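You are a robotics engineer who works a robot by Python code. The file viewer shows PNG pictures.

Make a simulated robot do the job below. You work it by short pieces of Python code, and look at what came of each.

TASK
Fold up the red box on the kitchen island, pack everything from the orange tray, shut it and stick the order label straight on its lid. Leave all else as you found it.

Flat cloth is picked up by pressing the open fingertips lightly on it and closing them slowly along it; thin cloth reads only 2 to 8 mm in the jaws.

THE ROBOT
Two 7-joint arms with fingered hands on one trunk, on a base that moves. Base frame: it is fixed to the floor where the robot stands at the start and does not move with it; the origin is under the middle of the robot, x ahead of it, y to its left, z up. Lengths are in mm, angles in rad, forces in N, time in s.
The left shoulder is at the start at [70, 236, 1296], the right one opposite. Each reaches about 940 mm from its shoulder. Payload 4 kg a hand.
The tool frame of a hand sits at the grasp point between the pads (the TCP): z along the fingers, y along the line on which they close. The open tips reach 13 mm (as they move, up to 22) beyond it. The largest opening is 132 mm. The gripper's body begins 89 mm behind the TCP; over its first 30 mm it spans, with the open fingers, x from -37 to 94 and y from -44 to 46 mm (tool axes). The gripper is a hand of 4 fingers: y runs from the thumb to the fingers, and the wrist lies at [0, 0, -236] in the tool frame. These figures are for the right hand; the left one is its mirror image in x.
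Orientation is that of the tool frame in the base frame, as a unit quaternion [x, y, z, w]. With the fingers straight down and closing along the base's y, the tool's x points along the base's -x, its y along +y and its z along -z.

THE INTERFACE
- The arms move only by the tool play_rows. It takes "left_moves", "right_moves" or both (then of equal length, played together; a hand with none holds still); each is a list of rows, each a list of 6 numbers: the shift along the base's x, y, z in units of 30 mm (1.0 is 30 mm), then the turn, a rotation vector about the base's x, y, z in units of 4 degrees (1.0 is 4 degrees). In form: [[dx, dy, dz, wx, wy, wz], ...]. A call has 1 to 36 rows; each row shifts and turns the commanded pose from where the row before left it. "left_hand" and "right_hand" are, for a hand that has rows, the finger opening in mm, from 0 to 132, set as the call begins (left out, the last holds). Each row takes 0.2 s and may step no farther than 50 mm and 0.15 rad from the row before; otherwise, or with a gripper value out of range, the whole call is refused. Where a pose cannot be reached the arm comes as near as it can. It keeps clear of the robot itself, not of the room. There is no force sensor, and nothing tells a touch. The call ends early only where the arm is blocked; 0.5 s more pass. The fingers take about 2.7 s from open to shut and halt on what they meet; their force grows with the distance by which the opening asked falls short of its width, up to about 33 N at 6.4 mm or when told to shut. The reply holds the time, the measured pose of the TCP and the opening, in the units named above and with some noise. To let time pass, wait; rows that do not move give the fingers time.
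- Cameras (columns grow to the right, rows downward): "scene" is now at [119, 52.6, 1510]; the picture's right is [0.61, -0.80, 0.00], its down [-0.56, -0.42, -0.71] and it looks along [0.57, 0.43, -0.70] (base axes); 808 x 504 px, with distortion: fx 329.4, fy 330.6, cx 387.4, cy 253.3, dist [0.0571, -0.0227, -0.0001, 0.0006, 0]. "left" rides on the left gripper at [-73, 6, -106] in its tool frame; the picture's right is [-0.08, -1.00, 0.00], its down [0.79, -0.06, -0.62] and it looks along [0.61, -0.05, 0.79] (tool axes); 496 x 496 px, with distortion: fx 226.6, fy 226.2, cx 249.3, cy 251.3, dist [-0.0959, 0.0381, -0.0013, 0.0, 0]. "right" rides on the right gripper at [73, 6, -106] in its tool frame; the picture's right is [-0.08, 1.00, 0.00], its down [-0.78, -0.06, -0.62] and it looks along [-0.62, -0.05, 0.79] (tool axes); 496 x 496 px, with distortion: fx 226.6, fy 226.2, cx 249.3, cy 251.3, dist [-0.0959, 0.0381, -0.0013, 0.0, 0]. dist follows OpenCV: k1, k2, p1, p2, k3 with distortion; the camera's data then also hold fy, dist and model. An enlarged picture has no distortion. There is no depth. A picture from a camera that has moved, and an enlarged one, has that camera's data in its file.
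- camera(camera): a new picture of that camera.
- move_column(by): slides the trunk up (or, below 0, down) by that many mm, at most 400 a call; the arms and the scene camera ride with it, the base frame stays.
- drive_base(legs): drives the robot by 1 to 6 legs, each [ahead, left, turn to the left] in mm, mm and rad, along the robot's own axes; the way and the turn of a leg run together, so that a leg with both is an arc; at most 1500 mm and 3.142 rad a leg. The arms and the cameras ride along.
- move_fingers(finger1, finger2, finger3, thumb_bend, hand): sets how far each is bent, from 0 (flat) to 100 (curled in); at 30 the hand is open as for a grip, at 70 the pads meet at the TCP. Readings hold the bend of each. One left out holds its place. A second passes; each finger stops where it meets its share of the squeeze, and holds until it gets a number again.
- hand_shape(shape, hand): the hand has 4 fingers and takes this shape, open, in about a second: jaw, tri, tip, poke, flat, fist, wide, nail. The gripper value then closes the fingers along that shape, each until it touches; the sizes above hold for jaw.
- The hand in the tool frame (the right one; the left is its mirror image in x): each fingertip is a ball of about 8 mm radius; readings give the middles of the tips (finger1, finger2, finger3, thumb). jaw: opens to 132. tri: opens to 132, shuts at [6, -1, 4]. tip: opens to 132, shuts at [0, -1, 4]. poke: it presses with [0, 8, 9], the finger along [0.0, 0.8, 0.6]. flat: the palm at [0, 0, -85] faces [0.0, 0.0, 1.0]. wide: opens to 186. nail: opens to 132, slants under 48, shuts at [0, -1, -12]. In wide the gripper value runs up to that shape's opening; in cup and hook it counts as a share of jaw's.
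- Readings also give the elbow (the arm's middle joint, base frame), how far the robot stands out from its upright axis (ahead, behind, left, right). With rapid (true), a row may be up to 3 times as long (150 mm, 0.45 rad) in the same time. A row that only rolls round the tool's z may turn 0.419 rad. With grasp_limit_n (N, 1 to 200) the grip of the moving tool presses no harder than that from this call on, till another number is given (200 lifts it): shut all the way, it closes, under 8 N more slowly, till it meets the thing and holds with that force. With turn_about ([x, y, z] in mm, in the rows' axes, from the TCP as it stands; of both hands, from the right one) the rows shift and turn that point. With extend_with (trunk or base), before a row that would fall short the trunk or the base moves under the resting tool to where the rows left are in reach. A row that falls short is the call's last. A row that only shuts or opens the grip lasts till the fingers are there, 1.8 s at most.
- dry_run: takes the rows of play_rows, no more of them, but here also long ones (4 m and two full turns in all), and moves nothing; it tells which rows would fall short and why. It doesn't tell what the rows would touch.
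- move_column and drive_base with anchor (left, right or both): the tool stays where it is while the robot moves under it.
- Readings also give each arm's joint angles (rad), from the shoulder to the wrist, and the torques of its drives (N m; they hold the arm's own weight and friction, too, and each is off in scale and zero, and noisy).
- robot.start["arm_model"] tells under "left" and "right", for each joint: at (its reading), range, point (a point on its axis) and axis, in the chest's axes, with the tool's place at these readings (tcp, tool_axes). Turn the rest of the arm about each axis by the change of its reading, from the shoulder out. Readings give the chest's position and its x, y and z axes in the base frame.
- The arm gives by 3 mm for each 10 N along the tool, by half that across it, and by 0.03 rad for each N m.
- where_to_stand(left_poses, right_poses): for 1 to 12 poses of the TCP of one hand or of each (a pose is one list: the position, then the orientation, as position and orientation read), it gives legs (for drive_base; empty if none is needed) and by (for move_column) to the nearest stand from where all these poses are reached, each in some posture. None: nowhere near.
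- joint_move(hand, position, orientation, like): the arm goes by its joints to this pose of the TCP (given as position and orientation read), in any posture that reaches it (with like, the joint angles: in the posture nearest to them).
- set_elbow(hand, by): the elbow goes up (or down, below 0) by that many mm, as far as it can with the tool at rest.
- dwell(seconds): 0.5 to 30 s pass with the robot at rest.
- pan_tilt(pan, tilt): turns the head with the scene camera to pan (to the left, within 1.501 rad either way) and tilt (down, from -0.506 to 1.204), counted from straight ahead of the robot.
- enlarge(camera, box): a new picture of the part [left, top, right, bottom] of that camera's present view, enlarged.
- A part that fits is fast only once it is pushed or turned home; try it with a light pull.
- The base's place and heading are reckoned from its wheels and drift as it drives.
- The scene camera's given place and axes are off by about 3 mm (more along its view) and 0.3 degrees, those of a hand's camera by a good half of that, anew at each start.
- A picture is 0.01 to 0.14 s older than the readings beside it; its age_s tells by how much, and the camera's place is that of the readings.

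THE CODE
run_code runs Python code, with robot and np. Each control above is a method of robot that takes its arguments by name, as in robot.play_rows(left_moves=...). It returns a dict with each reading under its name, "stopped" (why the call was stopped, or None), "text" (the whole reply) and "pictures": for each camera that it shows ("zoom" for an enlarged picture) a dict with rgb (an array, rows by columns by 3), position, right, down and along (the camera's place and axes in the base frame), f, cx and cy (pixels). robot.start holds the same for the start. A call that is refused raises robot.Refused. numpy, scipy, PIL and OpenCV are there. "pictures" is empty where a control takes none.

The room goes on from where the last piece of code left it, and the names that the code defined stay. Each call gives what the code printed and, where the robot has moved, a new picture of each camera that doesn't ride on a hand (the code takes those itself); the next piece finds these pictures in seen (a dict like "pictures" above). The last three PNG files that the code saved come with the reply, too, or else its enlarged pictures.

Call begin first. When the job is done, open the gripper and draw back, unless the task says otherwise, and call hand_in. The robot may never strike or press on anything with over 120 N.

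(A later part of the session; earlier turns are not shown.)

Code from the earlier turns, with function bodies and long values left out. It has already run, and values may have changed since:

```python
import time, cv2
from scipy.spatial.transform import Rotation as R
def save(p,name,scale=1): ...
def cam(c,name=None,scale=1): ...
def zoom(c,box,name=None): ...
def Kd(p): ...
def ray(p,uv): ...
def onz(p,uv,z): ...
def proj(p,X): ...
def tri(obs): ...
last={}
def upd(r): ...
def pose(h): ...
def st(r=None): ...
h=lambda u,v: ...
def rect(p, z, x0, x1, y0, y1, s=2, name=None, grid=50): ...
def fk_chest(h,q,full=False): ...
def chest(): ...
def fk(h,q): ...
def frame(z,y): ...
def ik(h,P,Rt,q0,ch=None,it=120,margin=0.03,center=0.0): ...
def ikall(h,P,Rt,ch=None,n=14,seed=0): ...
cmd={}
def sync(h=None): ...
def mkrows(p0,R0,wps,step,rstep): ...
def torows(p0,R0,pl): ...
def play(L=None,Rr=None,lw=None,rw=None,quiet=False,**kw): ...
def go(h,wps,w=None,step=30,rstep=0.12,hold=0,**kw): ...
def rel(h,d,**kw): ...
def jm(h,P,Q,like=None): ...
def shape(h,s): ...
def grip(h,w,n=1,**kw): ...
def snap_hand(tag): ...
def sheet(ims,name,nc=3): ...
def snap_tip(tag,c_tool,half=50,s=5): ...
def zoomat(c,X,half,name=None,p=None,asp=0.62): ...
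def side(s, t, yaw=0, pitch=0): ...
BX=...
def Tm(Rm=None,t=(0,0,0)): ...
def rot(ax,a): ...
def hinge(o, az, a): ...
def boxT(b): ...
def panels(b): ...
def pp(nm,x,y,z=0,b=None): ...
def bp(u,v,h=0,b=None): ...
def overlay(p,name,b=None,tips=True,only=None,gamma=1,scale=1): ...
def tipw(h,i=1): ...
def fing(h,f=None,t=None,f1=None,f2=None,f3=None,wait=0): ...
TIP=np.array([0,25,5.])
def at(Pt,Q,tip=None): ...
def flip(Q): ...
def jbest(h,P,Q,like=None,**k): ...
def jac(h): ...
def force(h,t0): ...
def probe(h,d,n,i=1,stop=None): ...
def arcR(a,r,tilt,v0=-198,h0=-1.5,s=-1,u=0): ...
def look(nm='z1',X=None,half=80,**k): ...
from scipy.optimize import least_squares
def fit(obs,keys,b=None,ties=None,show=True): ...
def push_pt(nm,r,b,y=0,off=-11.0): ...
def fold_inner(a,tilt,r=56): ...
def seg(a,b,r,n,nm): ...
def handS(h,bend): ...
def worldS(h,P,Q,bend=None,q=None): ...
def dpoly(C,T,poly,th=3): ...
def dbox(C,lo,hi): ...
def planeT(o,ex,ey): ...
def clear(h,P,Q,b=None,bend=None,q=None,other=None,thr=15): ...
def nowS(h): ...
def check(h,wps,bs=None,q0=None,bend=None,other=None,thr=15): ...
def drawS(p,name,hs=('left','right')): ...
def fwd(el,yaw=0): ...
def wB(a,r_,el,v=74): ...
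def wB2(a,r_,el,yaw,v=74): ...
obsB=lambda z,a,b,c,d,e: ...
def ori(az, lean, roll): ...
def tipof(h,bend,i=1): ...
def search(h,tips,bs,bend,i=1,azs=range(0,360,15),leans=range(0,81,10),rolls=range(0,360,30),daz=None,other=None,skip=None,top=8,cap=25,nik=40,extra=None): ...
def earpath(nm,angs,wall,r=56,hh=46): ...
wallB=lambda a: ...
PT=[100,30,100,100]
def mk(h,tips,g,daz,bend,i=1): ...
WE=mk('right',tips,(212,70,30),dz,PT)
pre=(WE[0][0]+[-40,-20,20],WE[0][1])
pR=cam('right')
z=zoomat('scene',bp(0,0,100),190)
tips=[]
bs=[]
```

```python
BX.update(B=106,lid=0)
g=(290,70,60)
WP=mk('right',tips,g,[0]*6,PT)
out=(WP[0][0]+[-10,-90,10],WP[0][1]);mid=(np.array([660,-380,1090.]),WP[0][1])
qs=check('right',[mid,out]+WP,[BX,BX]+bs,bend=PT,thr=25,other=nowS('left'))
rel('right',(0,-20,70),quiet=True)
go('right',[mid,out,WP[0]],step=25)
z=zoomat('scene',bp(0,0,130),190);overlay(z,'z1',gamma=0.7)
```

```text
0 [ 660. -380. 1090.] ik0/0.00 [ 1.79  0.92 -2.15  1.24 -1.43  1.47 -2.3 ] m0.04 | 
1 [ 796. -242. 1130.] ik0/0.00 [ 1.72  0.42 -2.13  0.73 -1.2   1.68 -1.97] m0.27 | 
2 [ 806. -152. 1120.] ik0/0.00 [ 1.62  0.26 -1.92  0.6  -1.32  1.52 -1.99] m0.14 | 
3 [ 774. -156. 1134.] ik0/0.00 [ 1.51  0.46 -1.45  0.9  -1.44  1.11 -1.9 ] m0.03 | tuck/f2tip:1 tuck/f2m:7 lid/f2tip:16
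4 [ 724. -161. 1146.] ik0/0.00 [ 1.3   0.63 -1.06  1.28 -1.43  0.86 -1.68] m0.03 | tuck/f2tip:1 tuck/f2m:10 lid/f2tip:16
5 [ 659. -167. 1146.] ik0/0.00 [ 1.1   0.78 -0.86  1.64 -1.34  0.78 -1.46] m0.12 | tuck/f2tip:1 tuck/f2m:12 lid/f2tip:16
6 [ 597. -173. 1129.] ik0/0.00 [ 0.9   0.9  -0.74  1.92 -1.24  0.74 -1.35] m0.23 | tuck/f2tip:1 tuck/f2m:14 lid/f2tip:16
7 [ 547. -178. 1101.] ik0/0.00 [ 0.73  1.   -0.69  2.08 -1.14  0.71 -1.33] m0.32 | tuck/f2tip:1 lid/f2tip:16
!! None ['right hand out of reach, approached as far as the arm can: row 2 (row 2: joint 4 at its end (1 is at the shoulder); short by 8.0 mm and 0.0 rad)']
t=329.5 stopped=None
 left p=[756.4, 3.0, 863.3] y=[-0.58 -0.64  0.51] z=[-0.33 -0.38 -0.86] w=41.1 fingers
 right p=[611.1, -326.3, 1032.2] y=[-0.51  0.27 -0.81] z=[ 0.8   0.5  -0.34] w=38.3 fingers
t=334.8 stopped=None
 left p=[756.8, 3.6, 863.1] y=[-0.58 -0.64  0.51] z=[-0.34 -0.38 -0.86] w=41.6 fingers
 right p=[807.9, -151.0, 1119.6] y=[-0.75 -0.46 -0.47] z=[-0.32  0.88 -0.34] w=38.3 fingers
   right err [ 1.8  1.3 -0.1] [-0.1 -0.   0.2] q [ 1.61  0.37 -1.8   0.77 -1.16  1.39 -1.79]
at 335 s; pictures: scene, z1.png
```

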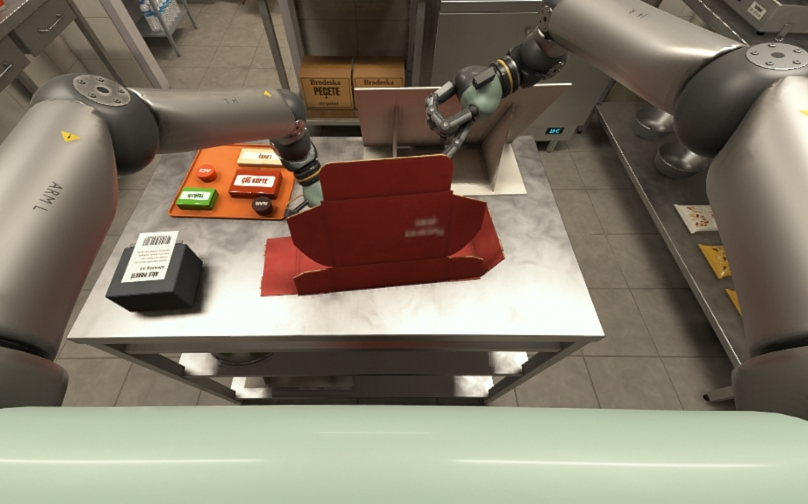

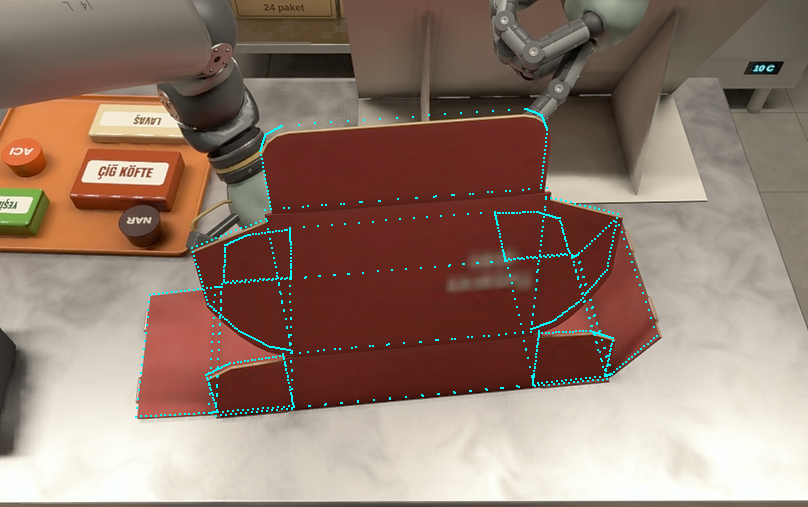

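```python
_play=play
class Halt(Exception):pass
def play(*a,soft=False,**k):
    ok=_play(*a,**k)
    if not ok and not soft: raise Halt('move stopped')
    return ok
go('right',WP[1:],step=15)
z=zoomat('scene',bp(-80,0,130),190);overlay(z,'z0',dict(BX,B=68,lid=-24),gamma=0.7)
upd(robot.dwell(seconds=9))
go('right',WP[4:0:-1],step=20)
BX.update(B=90)
z=zoomat('scene',bp(0,0,130),190);overlay(z,'z1',gamma=0.7)
```

```text
t=339.5 stopped=None
 left p=[756.4, 3.2, 863.5] y=[-0.57 -0.64  0.51] z=[-0.34 -0.38 -0.86] w=41.5 fingers
 right p=[546.2, -177.4, 1100.9] y=[-0.76 -0.46 -0.47] z=[-0.32  0.88 -0.34] w=38.3 fingers
   right err [-1.2  1.  -0.2] [-0.   0.   0.1] q [ 0.92  1.12 -0.99  2.11 -0.92  0.75 -1.29]
t=352.5 stopped=None
 left p=[756.5, 3.3, 863.3] y=[-0.58 -0.64  0.51] z=[-0.34 -0.38 -0.86] w=41.8 fingers
 right p=[772.8, -155.9, 1131.8] y=[-0.75 -0.46 -0.47] z=[-0.32  0.88 -0.34] w=37.4 fingers
   right err [-1.5 -0.4 -1.7] [0.  0.1 0.2] q [ 1.53  0.54 -1.53  1.05 -1.2   1.15 -1.7 ]
at 353 s; pictures: scene, z0.png, z1.png
```

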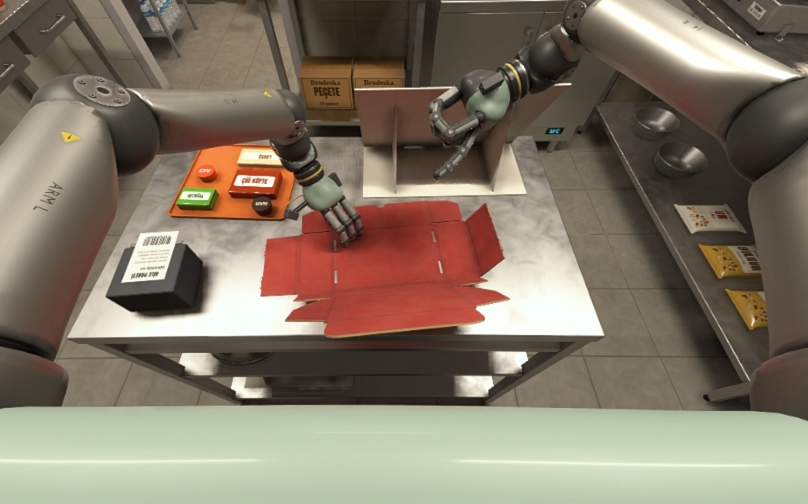

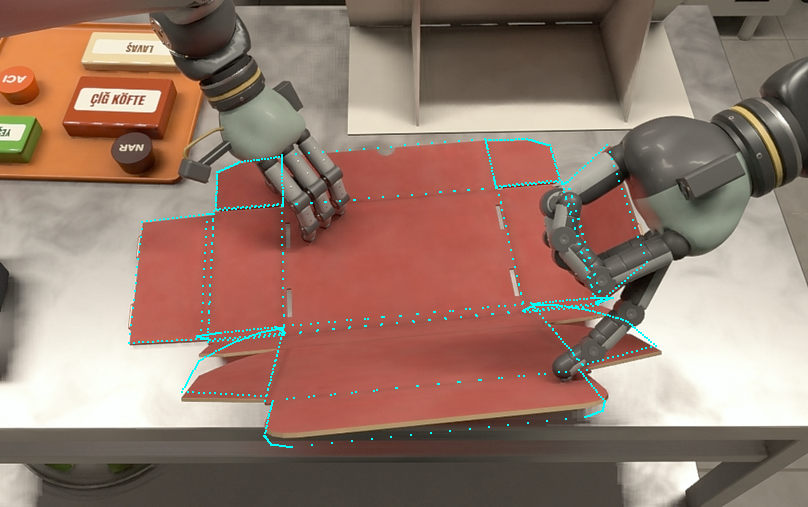

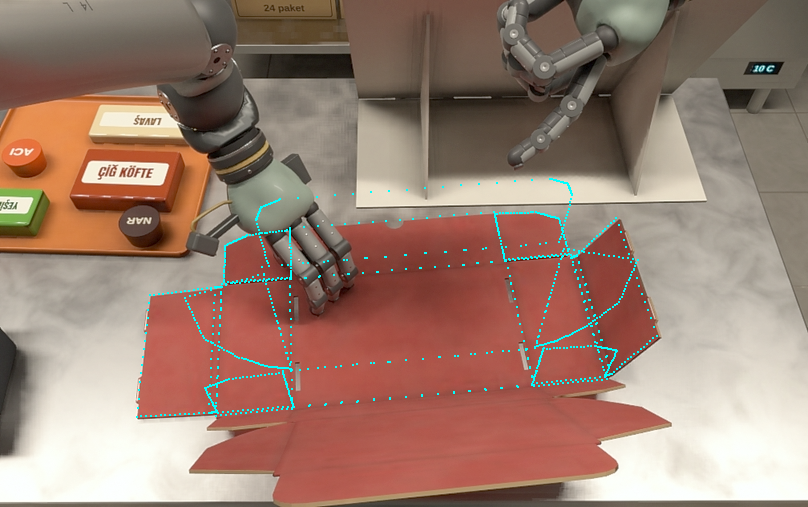

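```python
BX.update(B=58,lid=-5)
zz=zoomat('scene',bp(-120,0,100),170)
fit([(z,'dL',(62.5,124),(190,470)),(z,'dR',(62.5,-124),(671,423)),(z,'B',(72.8,119.7),(547,394)),(z,'eBL',(73.8,55),(208,428)),(z,'eBR',(73.8,-55),(625,383)),(z,'lid',(154,111.5),(601,437)),(z,'lid',(154,-111.5),(275,473))],['B','lid'])
overlay(zz,'z1',gamma=0.8)
```

```text
{'B': 54.4, 'lid': -2.8} res mm [-0.8 -1.2 -2.2 -0.9  3.6  1.2 -2.3 -3.1 -1.2  2.1 -2.1  2.5 -1.9 -0.3]
at 353 s; pictures: z1.png
```

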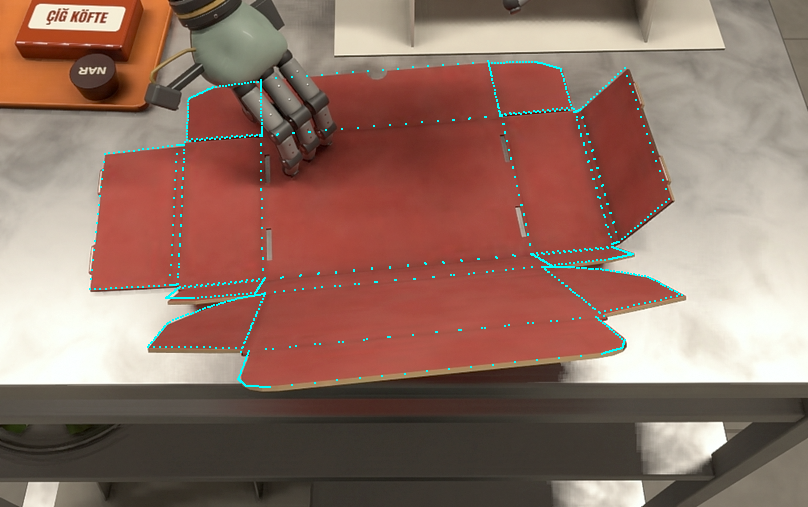

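```python
Qc=cmd['right'][1]
go('right',[(np.array([740,-330,1130.]),Qc)],quiet=True)
P,Q=cmd['left'];tip=P+Q.apply(TIP)
Q2=R.from_euler('z',-5.7,degrees=True)*Q
go('left',at(tip+[-62,-6,1.0],Q2),step=5)
BX.update(x=BX['x']-55,yaw=2)
z=zoomat('scene',bp(-40,0,60),190);overlay(z,'z1',gamma=0.8)
```

```text
t=357.5 stopped=None
 left p=[700.1, -6.1, 862.7] y=[-0.63 -0.58  0.51] z=[-0.37 -0.35 -0.86] w=40.7 fingers
 right p=[737.5, -332.0, 1128.5] y=[-0.75 -0.46 -0.47] z=[-0.32  0.88 -0.34] w=38.0 fingers
   left err [ 5.4 -0.5  6.1] [-0.8  0.2  0.4] q [ 1.57  0.38 -2.13  1.27 -0.95  0.68  0.15]
at 357 s; pictures: scene, z1.png
```

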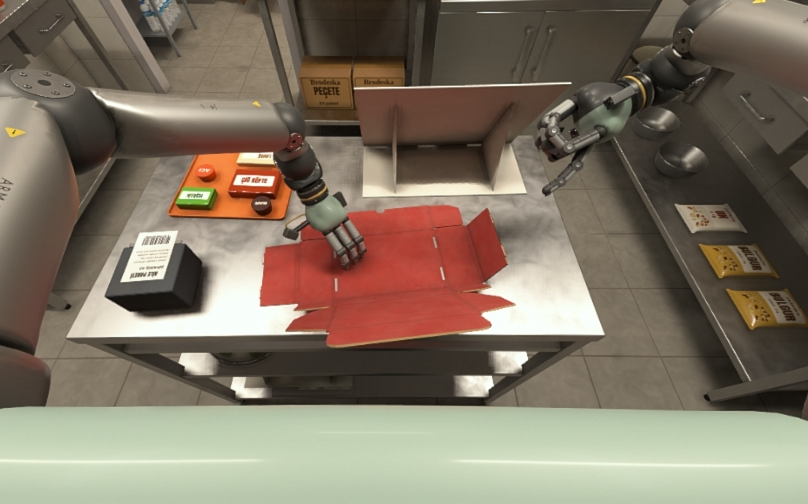

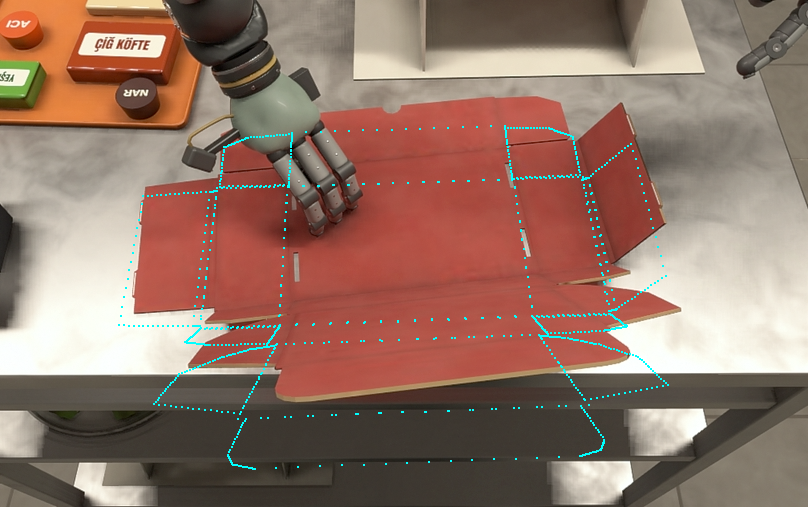

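```python
from scipy import ndimage as ndi
def redmask(p):
    a=cv2.GaussianBlur(p['rgb'].astype('f4'),(0,0),0.8);r,g,b_=a[...,0],a[...,1],a[...,2]
    return ((r-g)>0.33*r)&(np.abs(g-b_)<0.2*r+4)&(r>28)
def handmask(p,S):
    m=np.zeros(p['rgb'].shape[:2],'u1')
    for C,r,n in S:
        dist=(C-p['position'])@p['along'];uv=proj(p,C)
        for (u,v),rr,dd in zip(uv,r,dist):
            if dd>30 and abs(u)<3000 and abs(v)<3000:cv2.circle(m,(int(u),int(v)),int((rr*1.15+5)*p['f']/dd),1,-1)
    return m>0
def shot(X=None,half=190,c='scene'):
    z=zoomat(c,bp(0,0,50) if X is None else X,half);z['S']=[nowS('left'),nowS('right')];return z
def autofit(zs,keys,ties=None,b=None,iters=(25,12,6,3,2),show=True):
    b=BX if b is None else b
    if isinstance(zs,dict):zs=[zs]
    pre=[]
    for p in zs:
        m=redmask(p);m=ndi.binary_closing(m,iterations=2)|m
        sdf=np.where(m,-(ndi.distance_transform_edt(m)-.5),ndi.distance_transform_edt(~m)-.5)
        pre.append((sdf,handmask(p,p['S'])))
    def setb(x):
        bb=dict(b);bb.update(zip(keys,x))
        for k,v in (ties or {}).items(): bb[k]=bb[v]
        return bb
    x=np.array([b[k] for k in keys],float);x0=x.copy()
    for fs in iters:
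        P=panels(setb(x));sel=[]
        for p,(sdf,hm) in zip(zs,pre):
            H,W=sdf.shape;mm=np.zeros((H,W),'u1');pts={}
            for nm,(T,poly) in P.items():
                zf=0 if (p['position']-T[:3,3])@T[:3,2]>0 else -3
                L=[]
                for i in range(len(poly)):
                    a=np.array(poly[i],float);c=np.array(poly[(i+1)%len(poly)],float);k=max(2,int(np.linalg.norm(c-a)/5))
                    L+=[[*(a+(c-a)*t),zf,1] for t in np.arange(k)/k]
                L=np.array(L);uv=proj(p,(L@T.T)[:,:3]);pts[nm]=(L,uv)
                cv2.fillPoly(mm,[np.round(np.clip(uv,-3000,3000)*8).astype('i4')],1,shift=3)
            mm=ndi.binary_closing(mm,iterations=3)|(mm>0);dt=ndi.distance_transform_edt(mm);s={}
            for nm,(L,uv) in pts.items():
                ok=(uv[:,0]>4)&(uv[:,0]<W-5)&(uv[:,1]>4)&(uv[:,1]<H-5);ui=np.clip(np.round(uv).astype(int),0,[W-1,H-1])
                ok&=(dt[ui[:,1],ui[:,0]]<=2)&~hm[ui[:,1],ui[:,0]]
                if ok.any():s[nm]=L[ok]
            sel.append(s)
        def res(x_):
            P=panels(setb(x_));o=[]
            for p,(sdf,hm),s in zip(zs,pre,sel):
                X=np.vstack([(L@P[nm][0].T)[:,:3] for nm,L in s.items()]);uv=proj(p,X)
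                o.append(ndi.map_coordinates(sdf,[uv[:,1],uv[:,0]],order=1,mode='nearest'))
            return np.r_[np.concatenate(o),0.03*(x_-x0)]
        def jacf(x_):
            return np.stack([(res(x_+d)-res(x_-d))/0.6 for d in np.eye(len(x_))*0.3],1)
        s_=least_squares(res,x,jacf,loss='cauchy',f_scale=fs,max_nfev=12);x=s_.x
    b.update({k:float(v) for k,v in setb(x).items()})
    if show:print({k:round(float(b[k]),1) for k in keys},'n',len(s_.fun),'med',np.median(np.abs(s_.fun)).round(2),'inl',(np.abs(s_.fun)<2).mean().round(2))
z=shot(bp(-20,0,60));BX.update(x=690,yaw=5)
t=time.time();autofit(z,['x','y','yaw','B','lid','R1'],{'R2':'R1'});print(time.time()-t);overlay(z,'z1',gamma=0.8)
```

```text
{'x': 684.5, 'y': -100.5, 'yaw': 6.8, 'B': 55.1, 'lid': -1.4, 'R1': 30.9} n 342 med 0.46 inl 0.96
0.9688162803649902
at 357 s; pictures: z1.png
```

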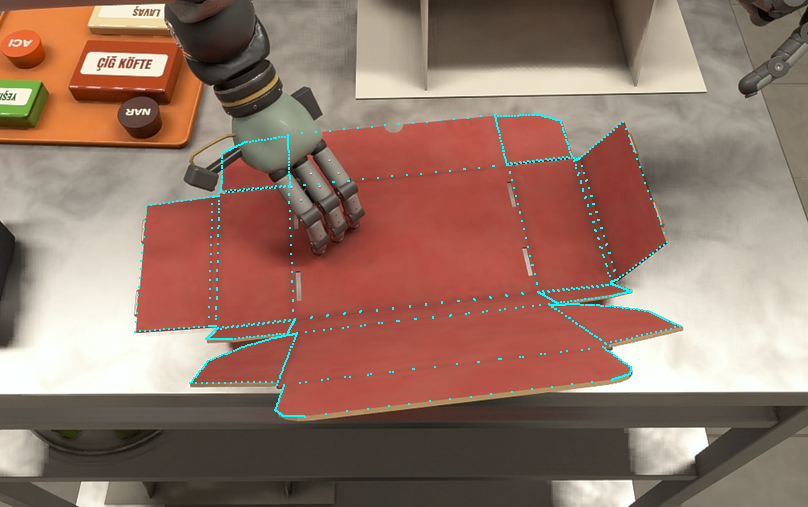

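```python
QL=flip(side(1,30,yaw=-38))
rel('left',(0,0,22),quiet=True)
go('left',[at(bp(50,76,20),QL)],step=25,quiet=True);go('left',at(bp(50,76,1.5),QL),step=5)
tips=[];bs=[]
for a in (42,55,65,75,90,100,108):
    b=dict(BX,B=a);tips.append(pp('B',64,-78,-11,b));bs.append(dict(b,B=max(a,55)))
res=search('right',tips,bs,PT,azs=range(165,241,15),leans=range(50,111,10),other=nowS('left'),top=8,cap=12,nik=60)
```

```text
t=360.5 stopped=None
 left p=[741.5, -0.1, 862.5] y=[-0.53 -0.68  0.51] z=[-0.32 -0.4  -0.86] w=40.6 fingers
 right p=[737.5, -330.4, 1128.3] y=[-0.75 -0.46 -0.47] z=[-0.32  0.88 -0.34] w=37.9 fingers
   left err [1.4 0.  5.9] [-0.4  0.4 -0.1] q [ 1.53  0.35 -2.1   1.1  -0.96  0.73  0.2 ]
((225, 110, 300), np.float64(17.7), np.float64(0.68), array([-0.09,  0.47, -1.29,  1.83,  0.59,  0.51,  2.25]))
((195, 90, 270), np.float64(17.9), np.float64(0.41), array([-0.28,  0.03, -1.26,  1.71,  0.97,  0.2 ,  1.41]))
((210, 100, 300), np.float64(16.4), np.float64(0.62), array([-0.23,  0.3 , -1.25,  1.89,  0.72,  0.28,  2.02]))
((210, 90, 270), np.float64(18.0), np.float64(0.62), array([-0.17,  0.29, -1.34,  1.88,  0.82,  0.08,  1.51]))
((210, 80, 270), np.float64(15.5), np.float64(0.51), array([-0.18,  0.28, -1.34,  2.  ,  0.84, -0.17,  1.4 ]))
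((225, 100, 300), np.float64(16.9), np.float64(0.53), array([-0.09,  0.52, -1.3 ,  1.99,  0.57,  0.24,  2.19]))
((210, 100, 270), np.float64(19.0), np.float64(0.62), array([-0.16,  0.26, -1.33,  1.73,  0.82,  0.33,  1.6 ]))
((225, 90, 270), np.float64(16.8), np.float64(0.52), array([-0.02,  0.52, -1.41,  1.99,  0.64,  0.04,  1.68]))
at 361 s; pictures: scene
```

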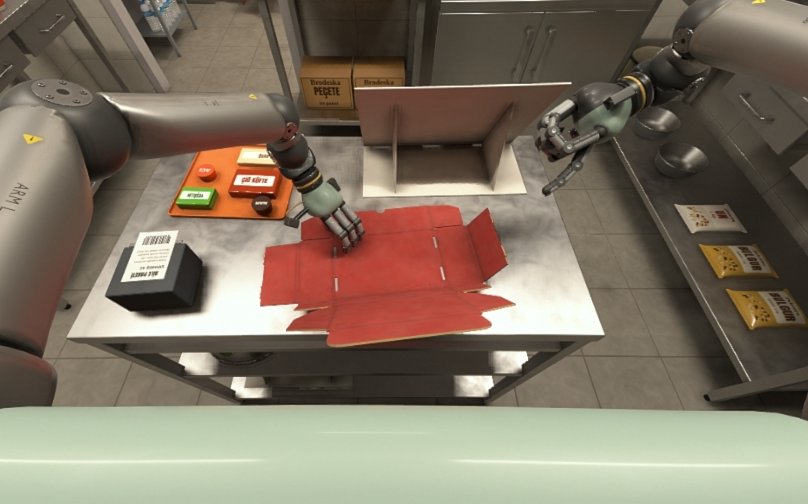

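```python
def sweep(P0,g0,P1,g1,n=6): return [(np.array(P0,float)+(np.array(P1,float)-np.array(P0,float))*t,ori(*(np.array(g0,float)+(np.array(g1,float)-np.array(g0,float))*t))) for t in np.linspace(0,1,n+1)[1:]]
g=(210,90,270);WB=mk('right',tips,g,[0]*7,PT)
path=sweep(cmd['right'][0],(290,70,60),(700,-420,1100),(270,80,200),4)+sweep((700,-420,1100),(270,80,200),(620,-440,1000),(235,85,270),3)+sweep((620,-440,1000),(235,85,270),(490,-330,905),g,3)+[(WB[0][0]+[-50,-60,0],WB[0][1]),WB[0]]
qs=check('right',path,bend=PT,thr=25)
```

```text
0 [ 730. -352. 1122.] ik0/0.00 [ 1.76  0.77 -2.12  1.03 -1.38  1.59 -1.58] m0.09 | 
1 [ 720. -375. 1115.] ik0/0.00 [ 1.63  0.91 -1.86  1.07 -1.44  1.45 -0.94] m0.03 | 
2 [ 710. -398. 1108.] ik0/0.00 [ 1.45  1.04 -1.58  1.13 -1.44  1.34 -0.25] m0.03 | 
3 [ 700. -420. 1100.] ik0/0.00 [ 1.22  1.13 -1.27  1.18 -1.43  1.27  0.41] m0.03 | 
4 [ 673. -427. 1067.] ik0/0.00 [ 0.26  1.23 -0.28  1.52 -1.07  1.04  1.21] m0.39 | 
5 [ 647. -433. 1033.] ik0/0.00 [-0.28  1.03  0.29  1.69 -1.02  0.84  1.66] m0.44 | 
6 [ 620. -440. 1000.] ik0/0.00 [-0.48  0.77  0.53  1.8  -1.04  0.67  2.03] m0.43 | 
7 [ 577. -403.  968.] ik0/0.00 [-0.65  0.52  0.57  1.97 -0.96  0.56  1.96] m0.50 | 
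8 [ 533. -367.  937.] ik0/0.00 [-0.8   0.29  0.53  2.06 -0.87  0.51  1.81] m0.35 | 
9 [ 490. -330.  905.] ik0/0.00 [-0.92  0.09  0.43  2.06 -0.8   0.53  1.59] m0.23 | 
10 [452. -37. 898.] ik0/0.00 [-1.04 -0.3  -0.18  1.95 -0.7   0.32  0.92] m0.10 | 
11 [502.  23. 898.] ik0/0.00 [-0.91 -0.37 -0.29  1.84 -0.58  0.24  0.87] m0.03 | B/f2tip:14 lid/f2tip:18
at 361 s; pictures: none, as the robot has not moved
```

```python
g=(218,88,270);WB=mk('right',tips,g,[0]*7,PT)
go('right',path[:10],step=30)
go('right',[(WB[0][0]+[-50,-80,0],WB[0][1]),WB[0]],step=25)
check('right',WB,bs,bend=PT,thr=12)
go('right',WB[1:],step=7)
upd(robot.dwell(seconds=3))
BX['B']=106;z=shot(bp(0,0,120));autofit(z,['x','y','yaw','B','lid']);overlay(z,'z1',gamma=0.8);print(last['right_fingertips'])
```

```text
t=372.2 stopped=None
 left p=[741.6, 0.2, 863.4] y=[-0.53 -0.68  0.51] z=[-0.31 -0.4  -0.86] w=41.8 fingers
 right p=[488.5, -331.9, 906.2] y=[ 0.49 -0.87 -0.  ] z=[ 0.87  0.49 -0.01] w=38.1 fingers
   right err [-1.5 -1.9  1.2] [-0.2  0.3 -0.6] q [-1.    0.26  0.28  2.07 -0.52  0.58  1.68]
t=377.7 stopped=None
 left p=[741.7, 0.4, 863.3] y=[-0.53 -0.68  0.51] z=[-0.31 -0.4  -0.86] w=41.8 fingers
 right p=[490.3, 14.3, 896.2] y=[ 0.61 -0.79  0.  ] z=[ 0.79  0.61 -0.04] w=38.3 fingers
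   right err [-3.5 -2.2 -1.5] [-0.3  0.4 -0.2] q [-0.54  0.27 -0.9   1.95  0.24  0.18  1.36]
0 [494.  17. 898.] ik0/0.00 [-0.53  0.26 -0.9   1.94  0.24  0.17  1.36] m0.57 | 
1 [503.  18. 909.] ik0/0.00 [-0.51  0.26 -0.89  1.97  0.23  0.13  1.36] m0.54 | B/f2tip:0 lid/f2tip:4
2 [512.  19. 916.] ik0/0.00 [-0.5   0.25 -0.89  1.99  0.23  0.1   1.36] m0.53 | B/f2tip:0 lid/f2tip:4
3 [522.  20. 921.] ik0/0.00 [-0.48  0.24 -0.88  1.99  0.22  0.08  1.37] m0.52 | B/f2tip:0 lid/f2tip:4
4 [538.  22. 926.] ik0/0.00 [-0.45  0.23 -0.87  1.99  0.21  0.04  1.38] m0.52 | B/f2tip:0 lid/f2tip:4
5 [549.  23. 927.] ik0/0.00 [-0.42  0.22 -0.86  1.98  0.2   0.03  1.39] m0.53 | B/f2tip:0 lid/f2tip:4
6 [558.  24. 926.] ik0/0.00 [-0.4   0.21 -0.85  1.97  0.19  0.02  1.4 ] m0.54 | B/f2tip:0 lid/f2tip:4
t=381.0 stopped=None
 left p=[741.7, 0.4, 863.3] y=[-0.53 -0.68  0.51] z=[-0.31 -0.4  -0.86] w=41.8 fingers
 right p=[555.6, 20.0, 926.5] y=[ 0.61 -0.79  0.  ] z=[ 0.79  0.61 -0.04] w=37.6 fingers
   right err [-2.4 -4.1  0.7] [-0.4  0.3 -0.4] q [-0.43  0.22 -0.85  1.99  0.2   0.02  1.4 ]
{'x': 684.0, 'y': -101.1, 'yaw': 6.8, 'B': 114.8, 'lid': -8.5} n 259 med 0.59 inl 0.96
[[22.8, -22.3, -44.8], [0.1, 66.4, 9.3], [-22.8, -22.5, -44.3], [0.6, 25.5, -38.4]]
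at 384 s; pictures: scene, z1.png
```

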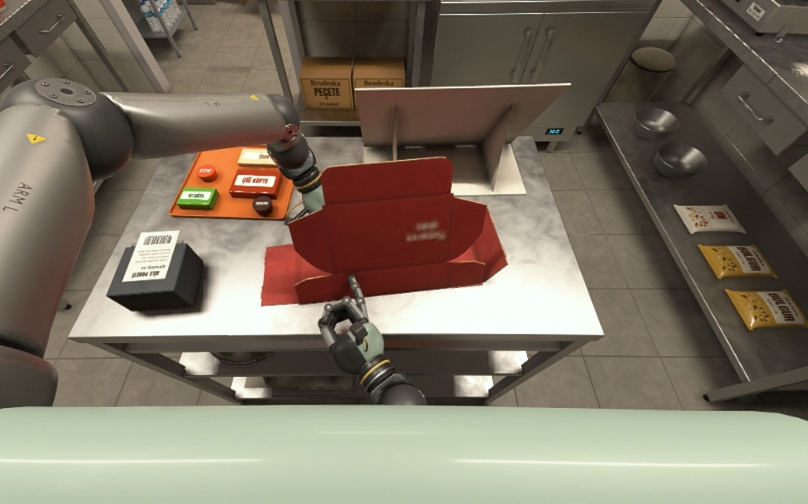

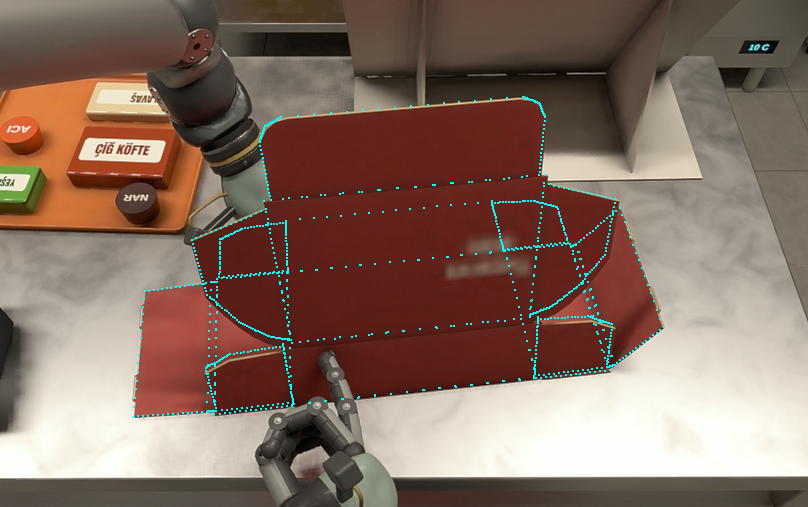

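```python
BX.update(lid=-1,B=109);autofit(z,['B'])
upd(robot.dwell(seconds=4))
go('right',WB[5:1:-1],step=7,quiet=True)
BX['B']=86;z=shot(bp(0,0,120));autofit(z,['B']);overlay(z,'z1',gamma=0.8)
```

```text
{'B': 108.9} n 257 med 0.64 inl 0.93
{'B': 81.0} n 306 med 0.67 inl 0.73
at 390 s; pictures: scene, z1.png
```

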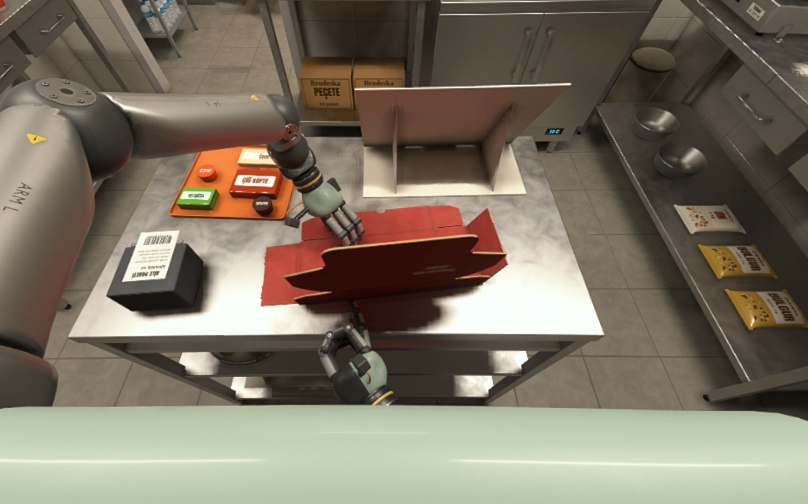

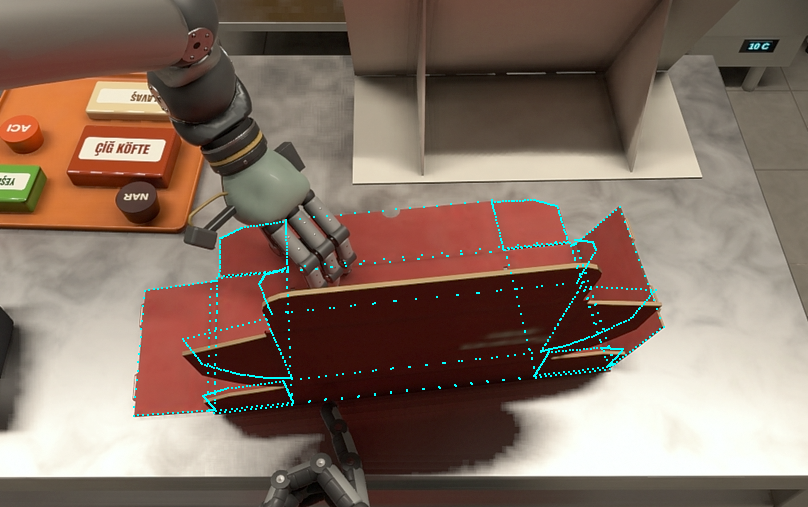

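```python
def redmask(p):
    a=cv2.GaussianBlur(p['rgb'].astype('f4'),(0,0),0.7);r,g,b_=a[...,0],a[...,1],a[...,2]
    return (((r-g)>0.33*r)&(np.abs(g-b_)<0.2*r+4)&(r>28))|(((r-b_)>0.36*r)&((r-g)<0.42*r)&(r>45))
def autofit(zs,keys,ties=None,b=None,iters=(15,8,4,2),show=True):
    b=BX if b is None else b
    if isinstance(zs,dict):zs=[zs]
    pre=[]
    for p in zs:
        m=redmask(p);m=ndi.binary_closing(m,iterations=2)|m
        sdf=np.where(m,-(ndi.distance_transform_edt(m)-.5),ndi.distance_transform_edt(~m)-.5)
        pre.append((sdf,handmask(p,p['S'])))
    def setb(x):
        bb=dict(b);bb.update(zip(keys,x))
        for k,v in (ties or {}).items(): bb[k]=bb[v]
        return bb
    x=np.array([b[k] for k in keys],float);x0=x.copy()
    for fs in iters:
        P=panels(setb(x));sel=[]
        for p,(sdf,hm) in zip(zs,pre):
            H,W=sdf.shape;mm=np.zeros((H,W),'u1');pts={}
            for nm,(T,poly) in P.items():
                L=[]
                for i in range(len(poly)):
                    a=np.array(poly[i],float);c=np.array(poly[(i+1)%len(poly)],float);k=max(2,int(np.linalg.norm(c-a)/5))
                    L+=[[*(a+(c-a)*t),0,1] for t in np.arange(k)/k]
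                L=np.array(L);L=np.vstack([L,L-[0,0,3,0]]);uv=proj(p,(L@T.T)[:,:3]);pts[nm]=(L,uv)
                cv2.fillPoly(mm,[cv2.convexHull(np.round(np.clip(uv,-3000,3000)*8).astype('i4'))],1,shift=3)
            mm=ndi.binary_closing(mm,iterations=3)|(mm>0);dt=ndi.distance_transform_edt(mm);s={}
            for nm,(L,uv) in pts.items():
                ok=(uv[:,0]>4)&(uv[:,0]<W-5)&(uv[:,1]>4)&(uv[:,1]<H-5);ui=np.clip(np.round(uv).astype(int),0,[W-1,H-1])
                dd=dt[ui[:,1],ui[:,0]];k=len(L)//2
                ok&=(dd<=1.5)&~hm[ui[:,1],ui[:,0]]&np.r_[dd[:k]<=dd[k:],dd[k:]<dd[:k]]
                if ok.any():s[nm]=L[ok]
            sel.append(s)
        def res(x_):
            P=panels(setb(x_));o=[]
            for p,(sdf,hm),s in zip(zs,pre,sel):
                X=np.vstack([(L@P[nm][0].T)[:,:3] for nm,L in s.items()]);uv=proj(p,X)
                o.append(ndi.map_coordinates(sdf,[uv[:,1],uv[:,0]],order=1,mode='nearest'))
            return np.r_[np.concatenate(o),0.03*(x_-x0)]
        def jacf(x_):
            return np.stack([(res(x_+d)-res(x_-d))/0.6 for d in np.eye(len(x_))*0.3],1)
        s_=least_squares(res,x,jacf,loss='cauchy',f_scale=fs,max_nfev=12);x=s_.x
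    b.update({k:float(v) for k,v in setb(x).items()})
    if show:print({k:round(float(b[k]),1) for k in keys},'n',len(s_.fun),'med',np.median(np.abs(s_.fun)).round(2),'inl',(np.abs(s_.fun)<2).mean().round(2))
BX['B']=78;autofit(z,['x','y','yaw','B','lid'])
w115=mk('right',[pp('B',64,-78,-11,dict(BX,B=115))],g,[0],PT)
go('right',WB[3:]+w115,step=7,quiet=True);upd(robot.dwell(seconds=12))
b=dict(BX,B=115);z=shot(bp(0,0,120));autofit(z,['B'],b=b)
go('right',WB[6:1:-1],step=7,quiet=True)
BX['B']=86;z=shot(bp(0,0,120));autofit(z,['B']);overlay(z,'z1',gamma=0.8)
```

```text
{'x': 683.4, 'y': -100.5, 'yaw': 6.8, 'B': 70.8, 'lid': 39.6} n 242 med 1.45 inl 0.63
{'B': 100.1} n 262 med 1.11 inl 0.81
{'B': 87.1} n 264 med 1.93 inl 0.51
at 407 s; pictures: scene, z1.png
```

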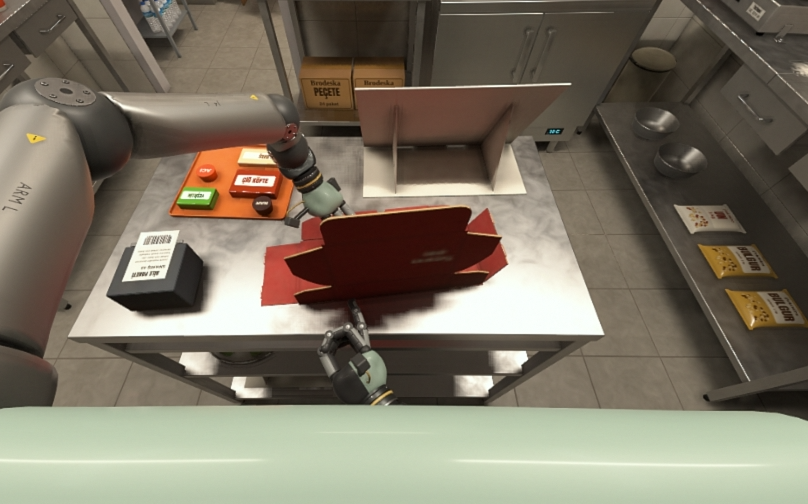

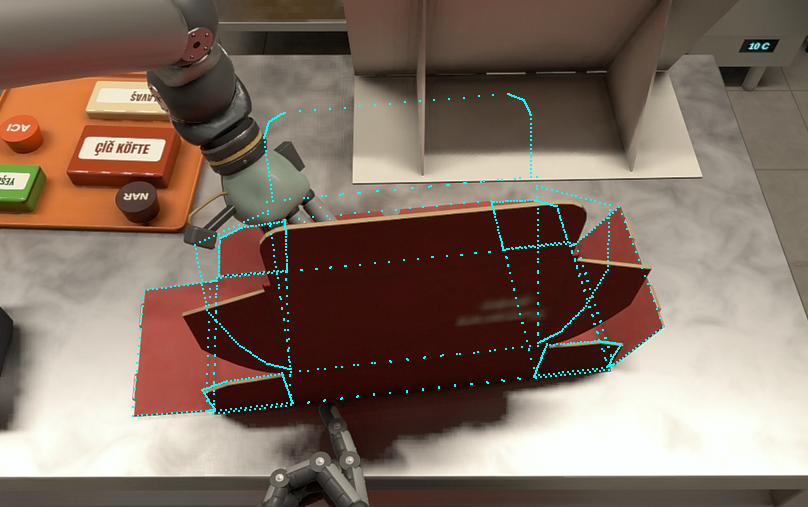

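```python
BX.update(lid=-1,B=87)
fit([(z,'dL',(62.5,124),(183,313)),(z,'dR',(62.5,-124),(651,267)),(z,'tuck',(68,0),(422,212))],['B'])
overlay(z,'z1',gamma=0.8)
def earpath(nm,angs,r=56,hh=46):
    tips=[];bs=[]
    for a in angs:
        b=dict(BX);b[nm]=a;h_=hh(a) if callable(hh) else hh
        poly=panels(b)[nm][1];sg=np.sign(poly[2][1]);tips.append(pp(nm,r,sg*h_,-11,b));b[nm]=max(a,BX[nm]);bs.append(b)
    return tips,bs
angs=[-12,0,15,30,45,60,75,90,102,116]
hh=lambda a:np.interp(a,[0,60,116],[26,38,42])
tips,bs=earpath('eBR',angs,58,hh)
for dz in ([0,0,8,18,28,38,47,55,62,68],):
    res=search('right',tips,bs,PT,azs=range(180,271,15),leans=range(40,91,10),daz=dz,other=nowS('left'),top=8,cap=12,nik=60)
```

```text
{'B': 86.9} res mm [-0.6  0.7 -2.4 -0.2  1.4 -0.1]
((195, 60, 30), np.float64(9.8), np.float64(0.09), array([ 0.52,  1.21, -0.95,  2.06, -0.37, -0.04, -1.56]))
((210, 90, 0), np.float64(3.4), np.float64(0.31), array([ 0.93,  1.21, -1.83,  1.8 ,  0.49,  0.67, -2.07]))
((210, 60, 30), np.float64(6.1), np.float64(0.16), array([ 0.47,  1.05, -0.69,  1.89, -0.74,  0.19, -1.77]))
((210, 50, 30), np.float64(9.1), np.float64(0.03), array([ 0.39,  0.71, -0.28,  1.85, -1.3 , -0.15, -1.81]))
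((225, 70, 30), np.float64(0.8), np.float64(0.32), array([ 0.8 ,  1.06, -1.14,  1.65, -0.62,  0.65, -1.91]))
((195, 70, 30), np.float64(5.0), np.float64(0.15), array([ 0.77,  1.29, -1.42,  2.03,  0.05,  0.12, -1.58]))
((225, 50, 30), np.float64(6.6), np.float64(0.03), array([ 0.62,  0.77, -0.55,  1.69, -1.32,  0.09, -1.98]))
((210, 70, 30), np.float64(2.1), np.float64(0.21), array([ 0.72,  1.2 , -1.21,  1.86, -0.26,  0.41, -1.7 ]))
at 407 s; pictures: z1.png
```

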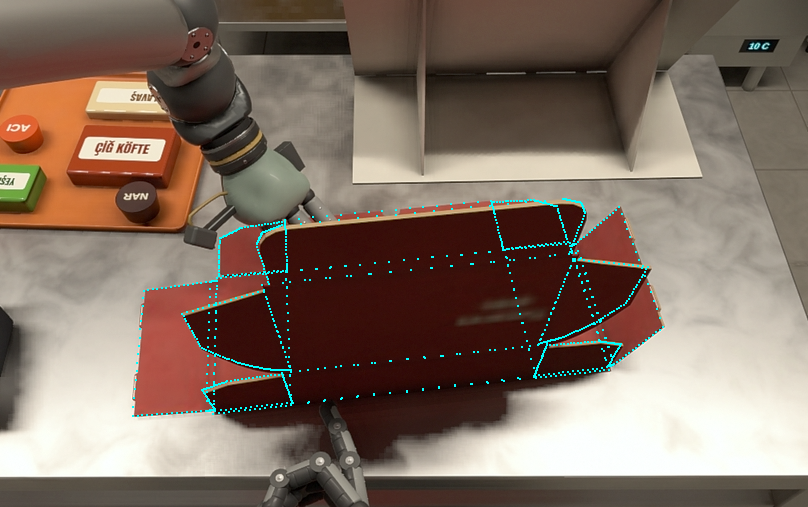

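```python
gE=(208,59,30);WE=mk('right',tips,gE,dz,PT)
pre=(WE[0][0]+[-30,-20,15],WE[0][1])
P0=cmd['right'][0]
path=[(P0+[-30,-40,10],cmd['right'][1])]+sweep(P0+[-30,-40,10],g,(520,-330,940),(225,85,270),3)+sweep((520,-330,940),(225,85,270),(590,-440,1010),(240,75,200),2)+sweep((590,-440,1010),(240,75,200),(620,-440,1020),(235,65,30),4)+[pre,WE[0]]
qs=check('right',path,bend=PT,thr=25)
go('right',path,step=30)
check('right',WE,bs,bend=PT,thr=10)
z=shot(bp(-50,-150,40),110);overlay(z,'z1',gamma=0.7)
```

```text
0 [482. -21. 926.] ik0/0.00 [-0.59  0.37 -0.87  2.1   0.25  0.14  1.37] m0.41 | 
1 [ 495. -124.  931.] ik0/0.00 [-0.65  0.67 -0.69  2.23  0.22  0.18  1.62] m0.28 | 
2 [ 507. -227.  935.] ik0/0.00 [-0.77  0.97 -0.47  2.25  0.27  0.32  1.9 ] m0.27 | 
3 [ 520. -330.  940.] ik0/0.00 [-1.    1.24 -0.21  2.15  0.44  0.52  2.2 ] m0.15 | 
4 [ 555. -385.  975.] ik0/0.00 [-0.99  1.84 -0.43  2.07  1.    0.5   2.01] m0.16 | 
5 [ 590. -440. 1010.] ik0/0.00 [-0.89  2.08 -0.57  1.9   1.19  0.59  1.72] m0.27 | 
6 [ 598. -440. 1012.] ik0/0.00 [-0.93  2.19 -0.6   1.92  1.27  0.51  1.01] m0.19 | 
7 [ 605. -440. 1015.] ik0/0.00 [-0.96  2.29 -0.64  1.94  1.34  0.42  0.3 ] m0.13 | 
8 [ 612. -440. 1018.] ik0/0.00 [-0.98  2.38 -0.68  1.96  1.39  0.35 -0.41] m0.08 | 
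9 [ 620. -440. 1020.] ik0/0.00 [-1.    2.47 -0.72  1.98  1.43  0.28 -1.12] m0.04 | 
10 [ 616. -325.  959.] ik5/0.01 [-1.12  1.83  0.03  2.44  0.61 -0.46 -1.57] m0.03 | 
11 [ 646. -305.  944.] ik33/0.04 [-1.12  1.95  0.11  2.38  0.57 -0.51 -1.42] m0.03 | eBR/f2tip:12 R2/f1m:16 dR/f3tip:17 table/f2tip:19 R/f2tip:24
t=422.6 stopped=None
 left p=[739.5, -0.2, 861.2] y=[-0.53 -0.68  0.51] z=[-0.31 -0.4  -0.86] w=40.1 fingers
 right p=[645.5, -309.3, 946.2] y=[-0.63  0.23 -0.74] z=[ 0.75  0.4  -0.52] w=38.5 fingers
   right err [-0.2 -4.3  2.1] [0.1 0.3 0.1] q [-0.26  1.29 -0.51  2.37  0.07 -0.48 -1.65]
0 [ 646. -305.  944.] ik0/0.00 [-0.24  1.25 -0.52  2.37  0.06 -0.51 -1.67] m0.15 | 
1 [ 658. -307.  945.] ik0/0.00 [-0.2   1.23 -0.52  2.34  0.   -0.5  -1.64] m0.17 | eBR/f2tip:0
2 [ 675. -299.  949.] ik0/0.00 [-0.07  1.24 -0.51  2.26 -0.18 -0.35 -1.58] m0.25 | eBR/f2tip:0 R2/f1p:6
3 [ 691. -286.  952.] ik0/0.00 [ 0.08  1.19 -0.52  2.16 -0.39 -0.17 -1.6 ] m0.36 | eBR/f2tip:0
4 [ 704. -269.  956.] ik0/0.00 [ 0.25  1.11 -0.56  2.04 -0.59 -0.01 -1.66] m0.47 | eBR/f2tip:-0
5 [ 712. -249.  960.] ik0/0.00 [ 0.41  1.03 -0.62  1.91 -0.77  0.12 -1.76] m0.60 | eBR/f2tip:0
6 [ 716. -229.  961.] ik0/0.00 [ 0.56  0.94 -0.69  1.79 -0.92  0.22 -1.86] m0.55 | eBR/f2tip:0
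7 [ 716. -208.  963.] ik0/0.00 [ 0.68  0.86 -0.77  1.68 -1.04  0.29 -1.96] m0.43 | eBR/f2tip:0
8 [ 712. -191.  963.] ik0/0.00 [ 0.77  0.8  -0.83  1.59 -1.13  0.35 -2.05] m0.33 | eBR/f2tip:0
9 [ 704. -173.  964.] ik0/0.00 [ 0.84  0.74 -0.89  1.52 -1.2   0.39 -2.12] m0.26 | eBR/f2tip:0
at 423 s; pictures: scene, z1.png
```

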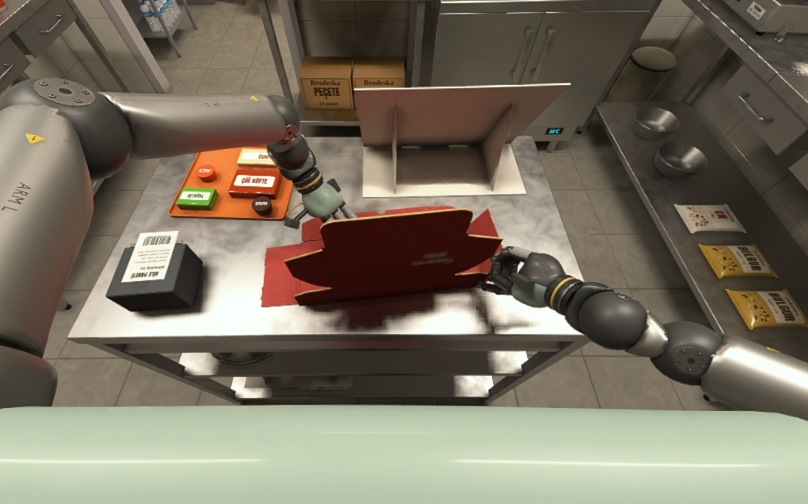

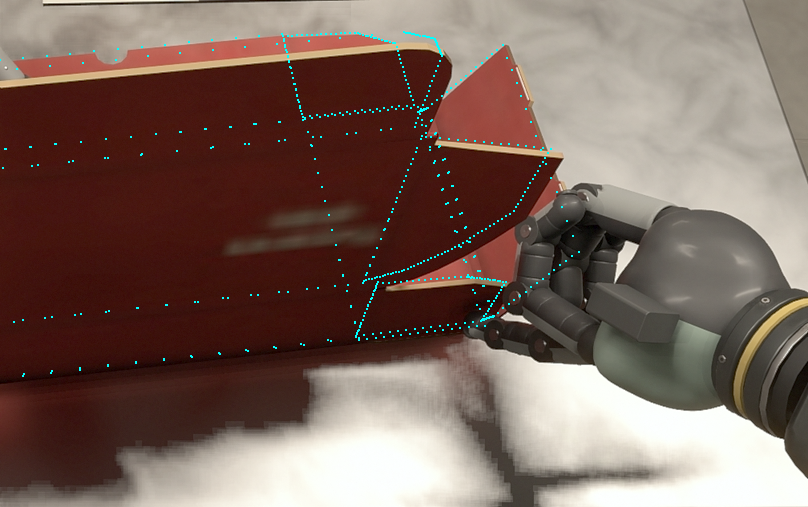

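```python
sync('right')
z=shot(bp(0,0,80));autofit(z,['x','y','yaw'],iters=(6,3,2));overlay(z,'z0',gamma=0.8)
tips,bs=earpath('eBR',angs,58,hh);WE=mk('right',tips,gE,dz,PT)
go('right',WE[0:6],step=6)
BX.update(eBR=60)
z=shot(bp(-50,-100,60),150);overlay(z,'z1',gamma=0.7);pR=cam('right');overlay(pR,'r1',scale=2,gamma=0.7);print(last['right_fingertips'])
```

```text
{'x': 680.9, 'y': -102.9, 'yaw': 6.6} n 243 med 1.3 inl 0.75
t=427.1 stopped=None
 left p=[739.6, -0.2, 860.7] y=[-0.53 -0.68  0.51] z=[-0.31 -0.4  -0.86] w=39.2 fingers
 right p=[706.8, -249.4, 960.2] y=[-0.64 -0.21 -0.74] z=[ 0.35  0.78 -0.52] w=38.5 fingers
   right err [-2.2  2.3  0.5] [-0.   0.1  0.1] q [ 0.39  1.05 -0.62  1.94 -0.75  0.13 -1.75]
[[22.8, -22.3, -44.8], [0.2, 67.7, 8.3], [-22.8, -22.5, -44.3], [0.0, 26.6, -40.2]]
at 427 s; pictures: scene, z0.png, z1.png, r1.png
```

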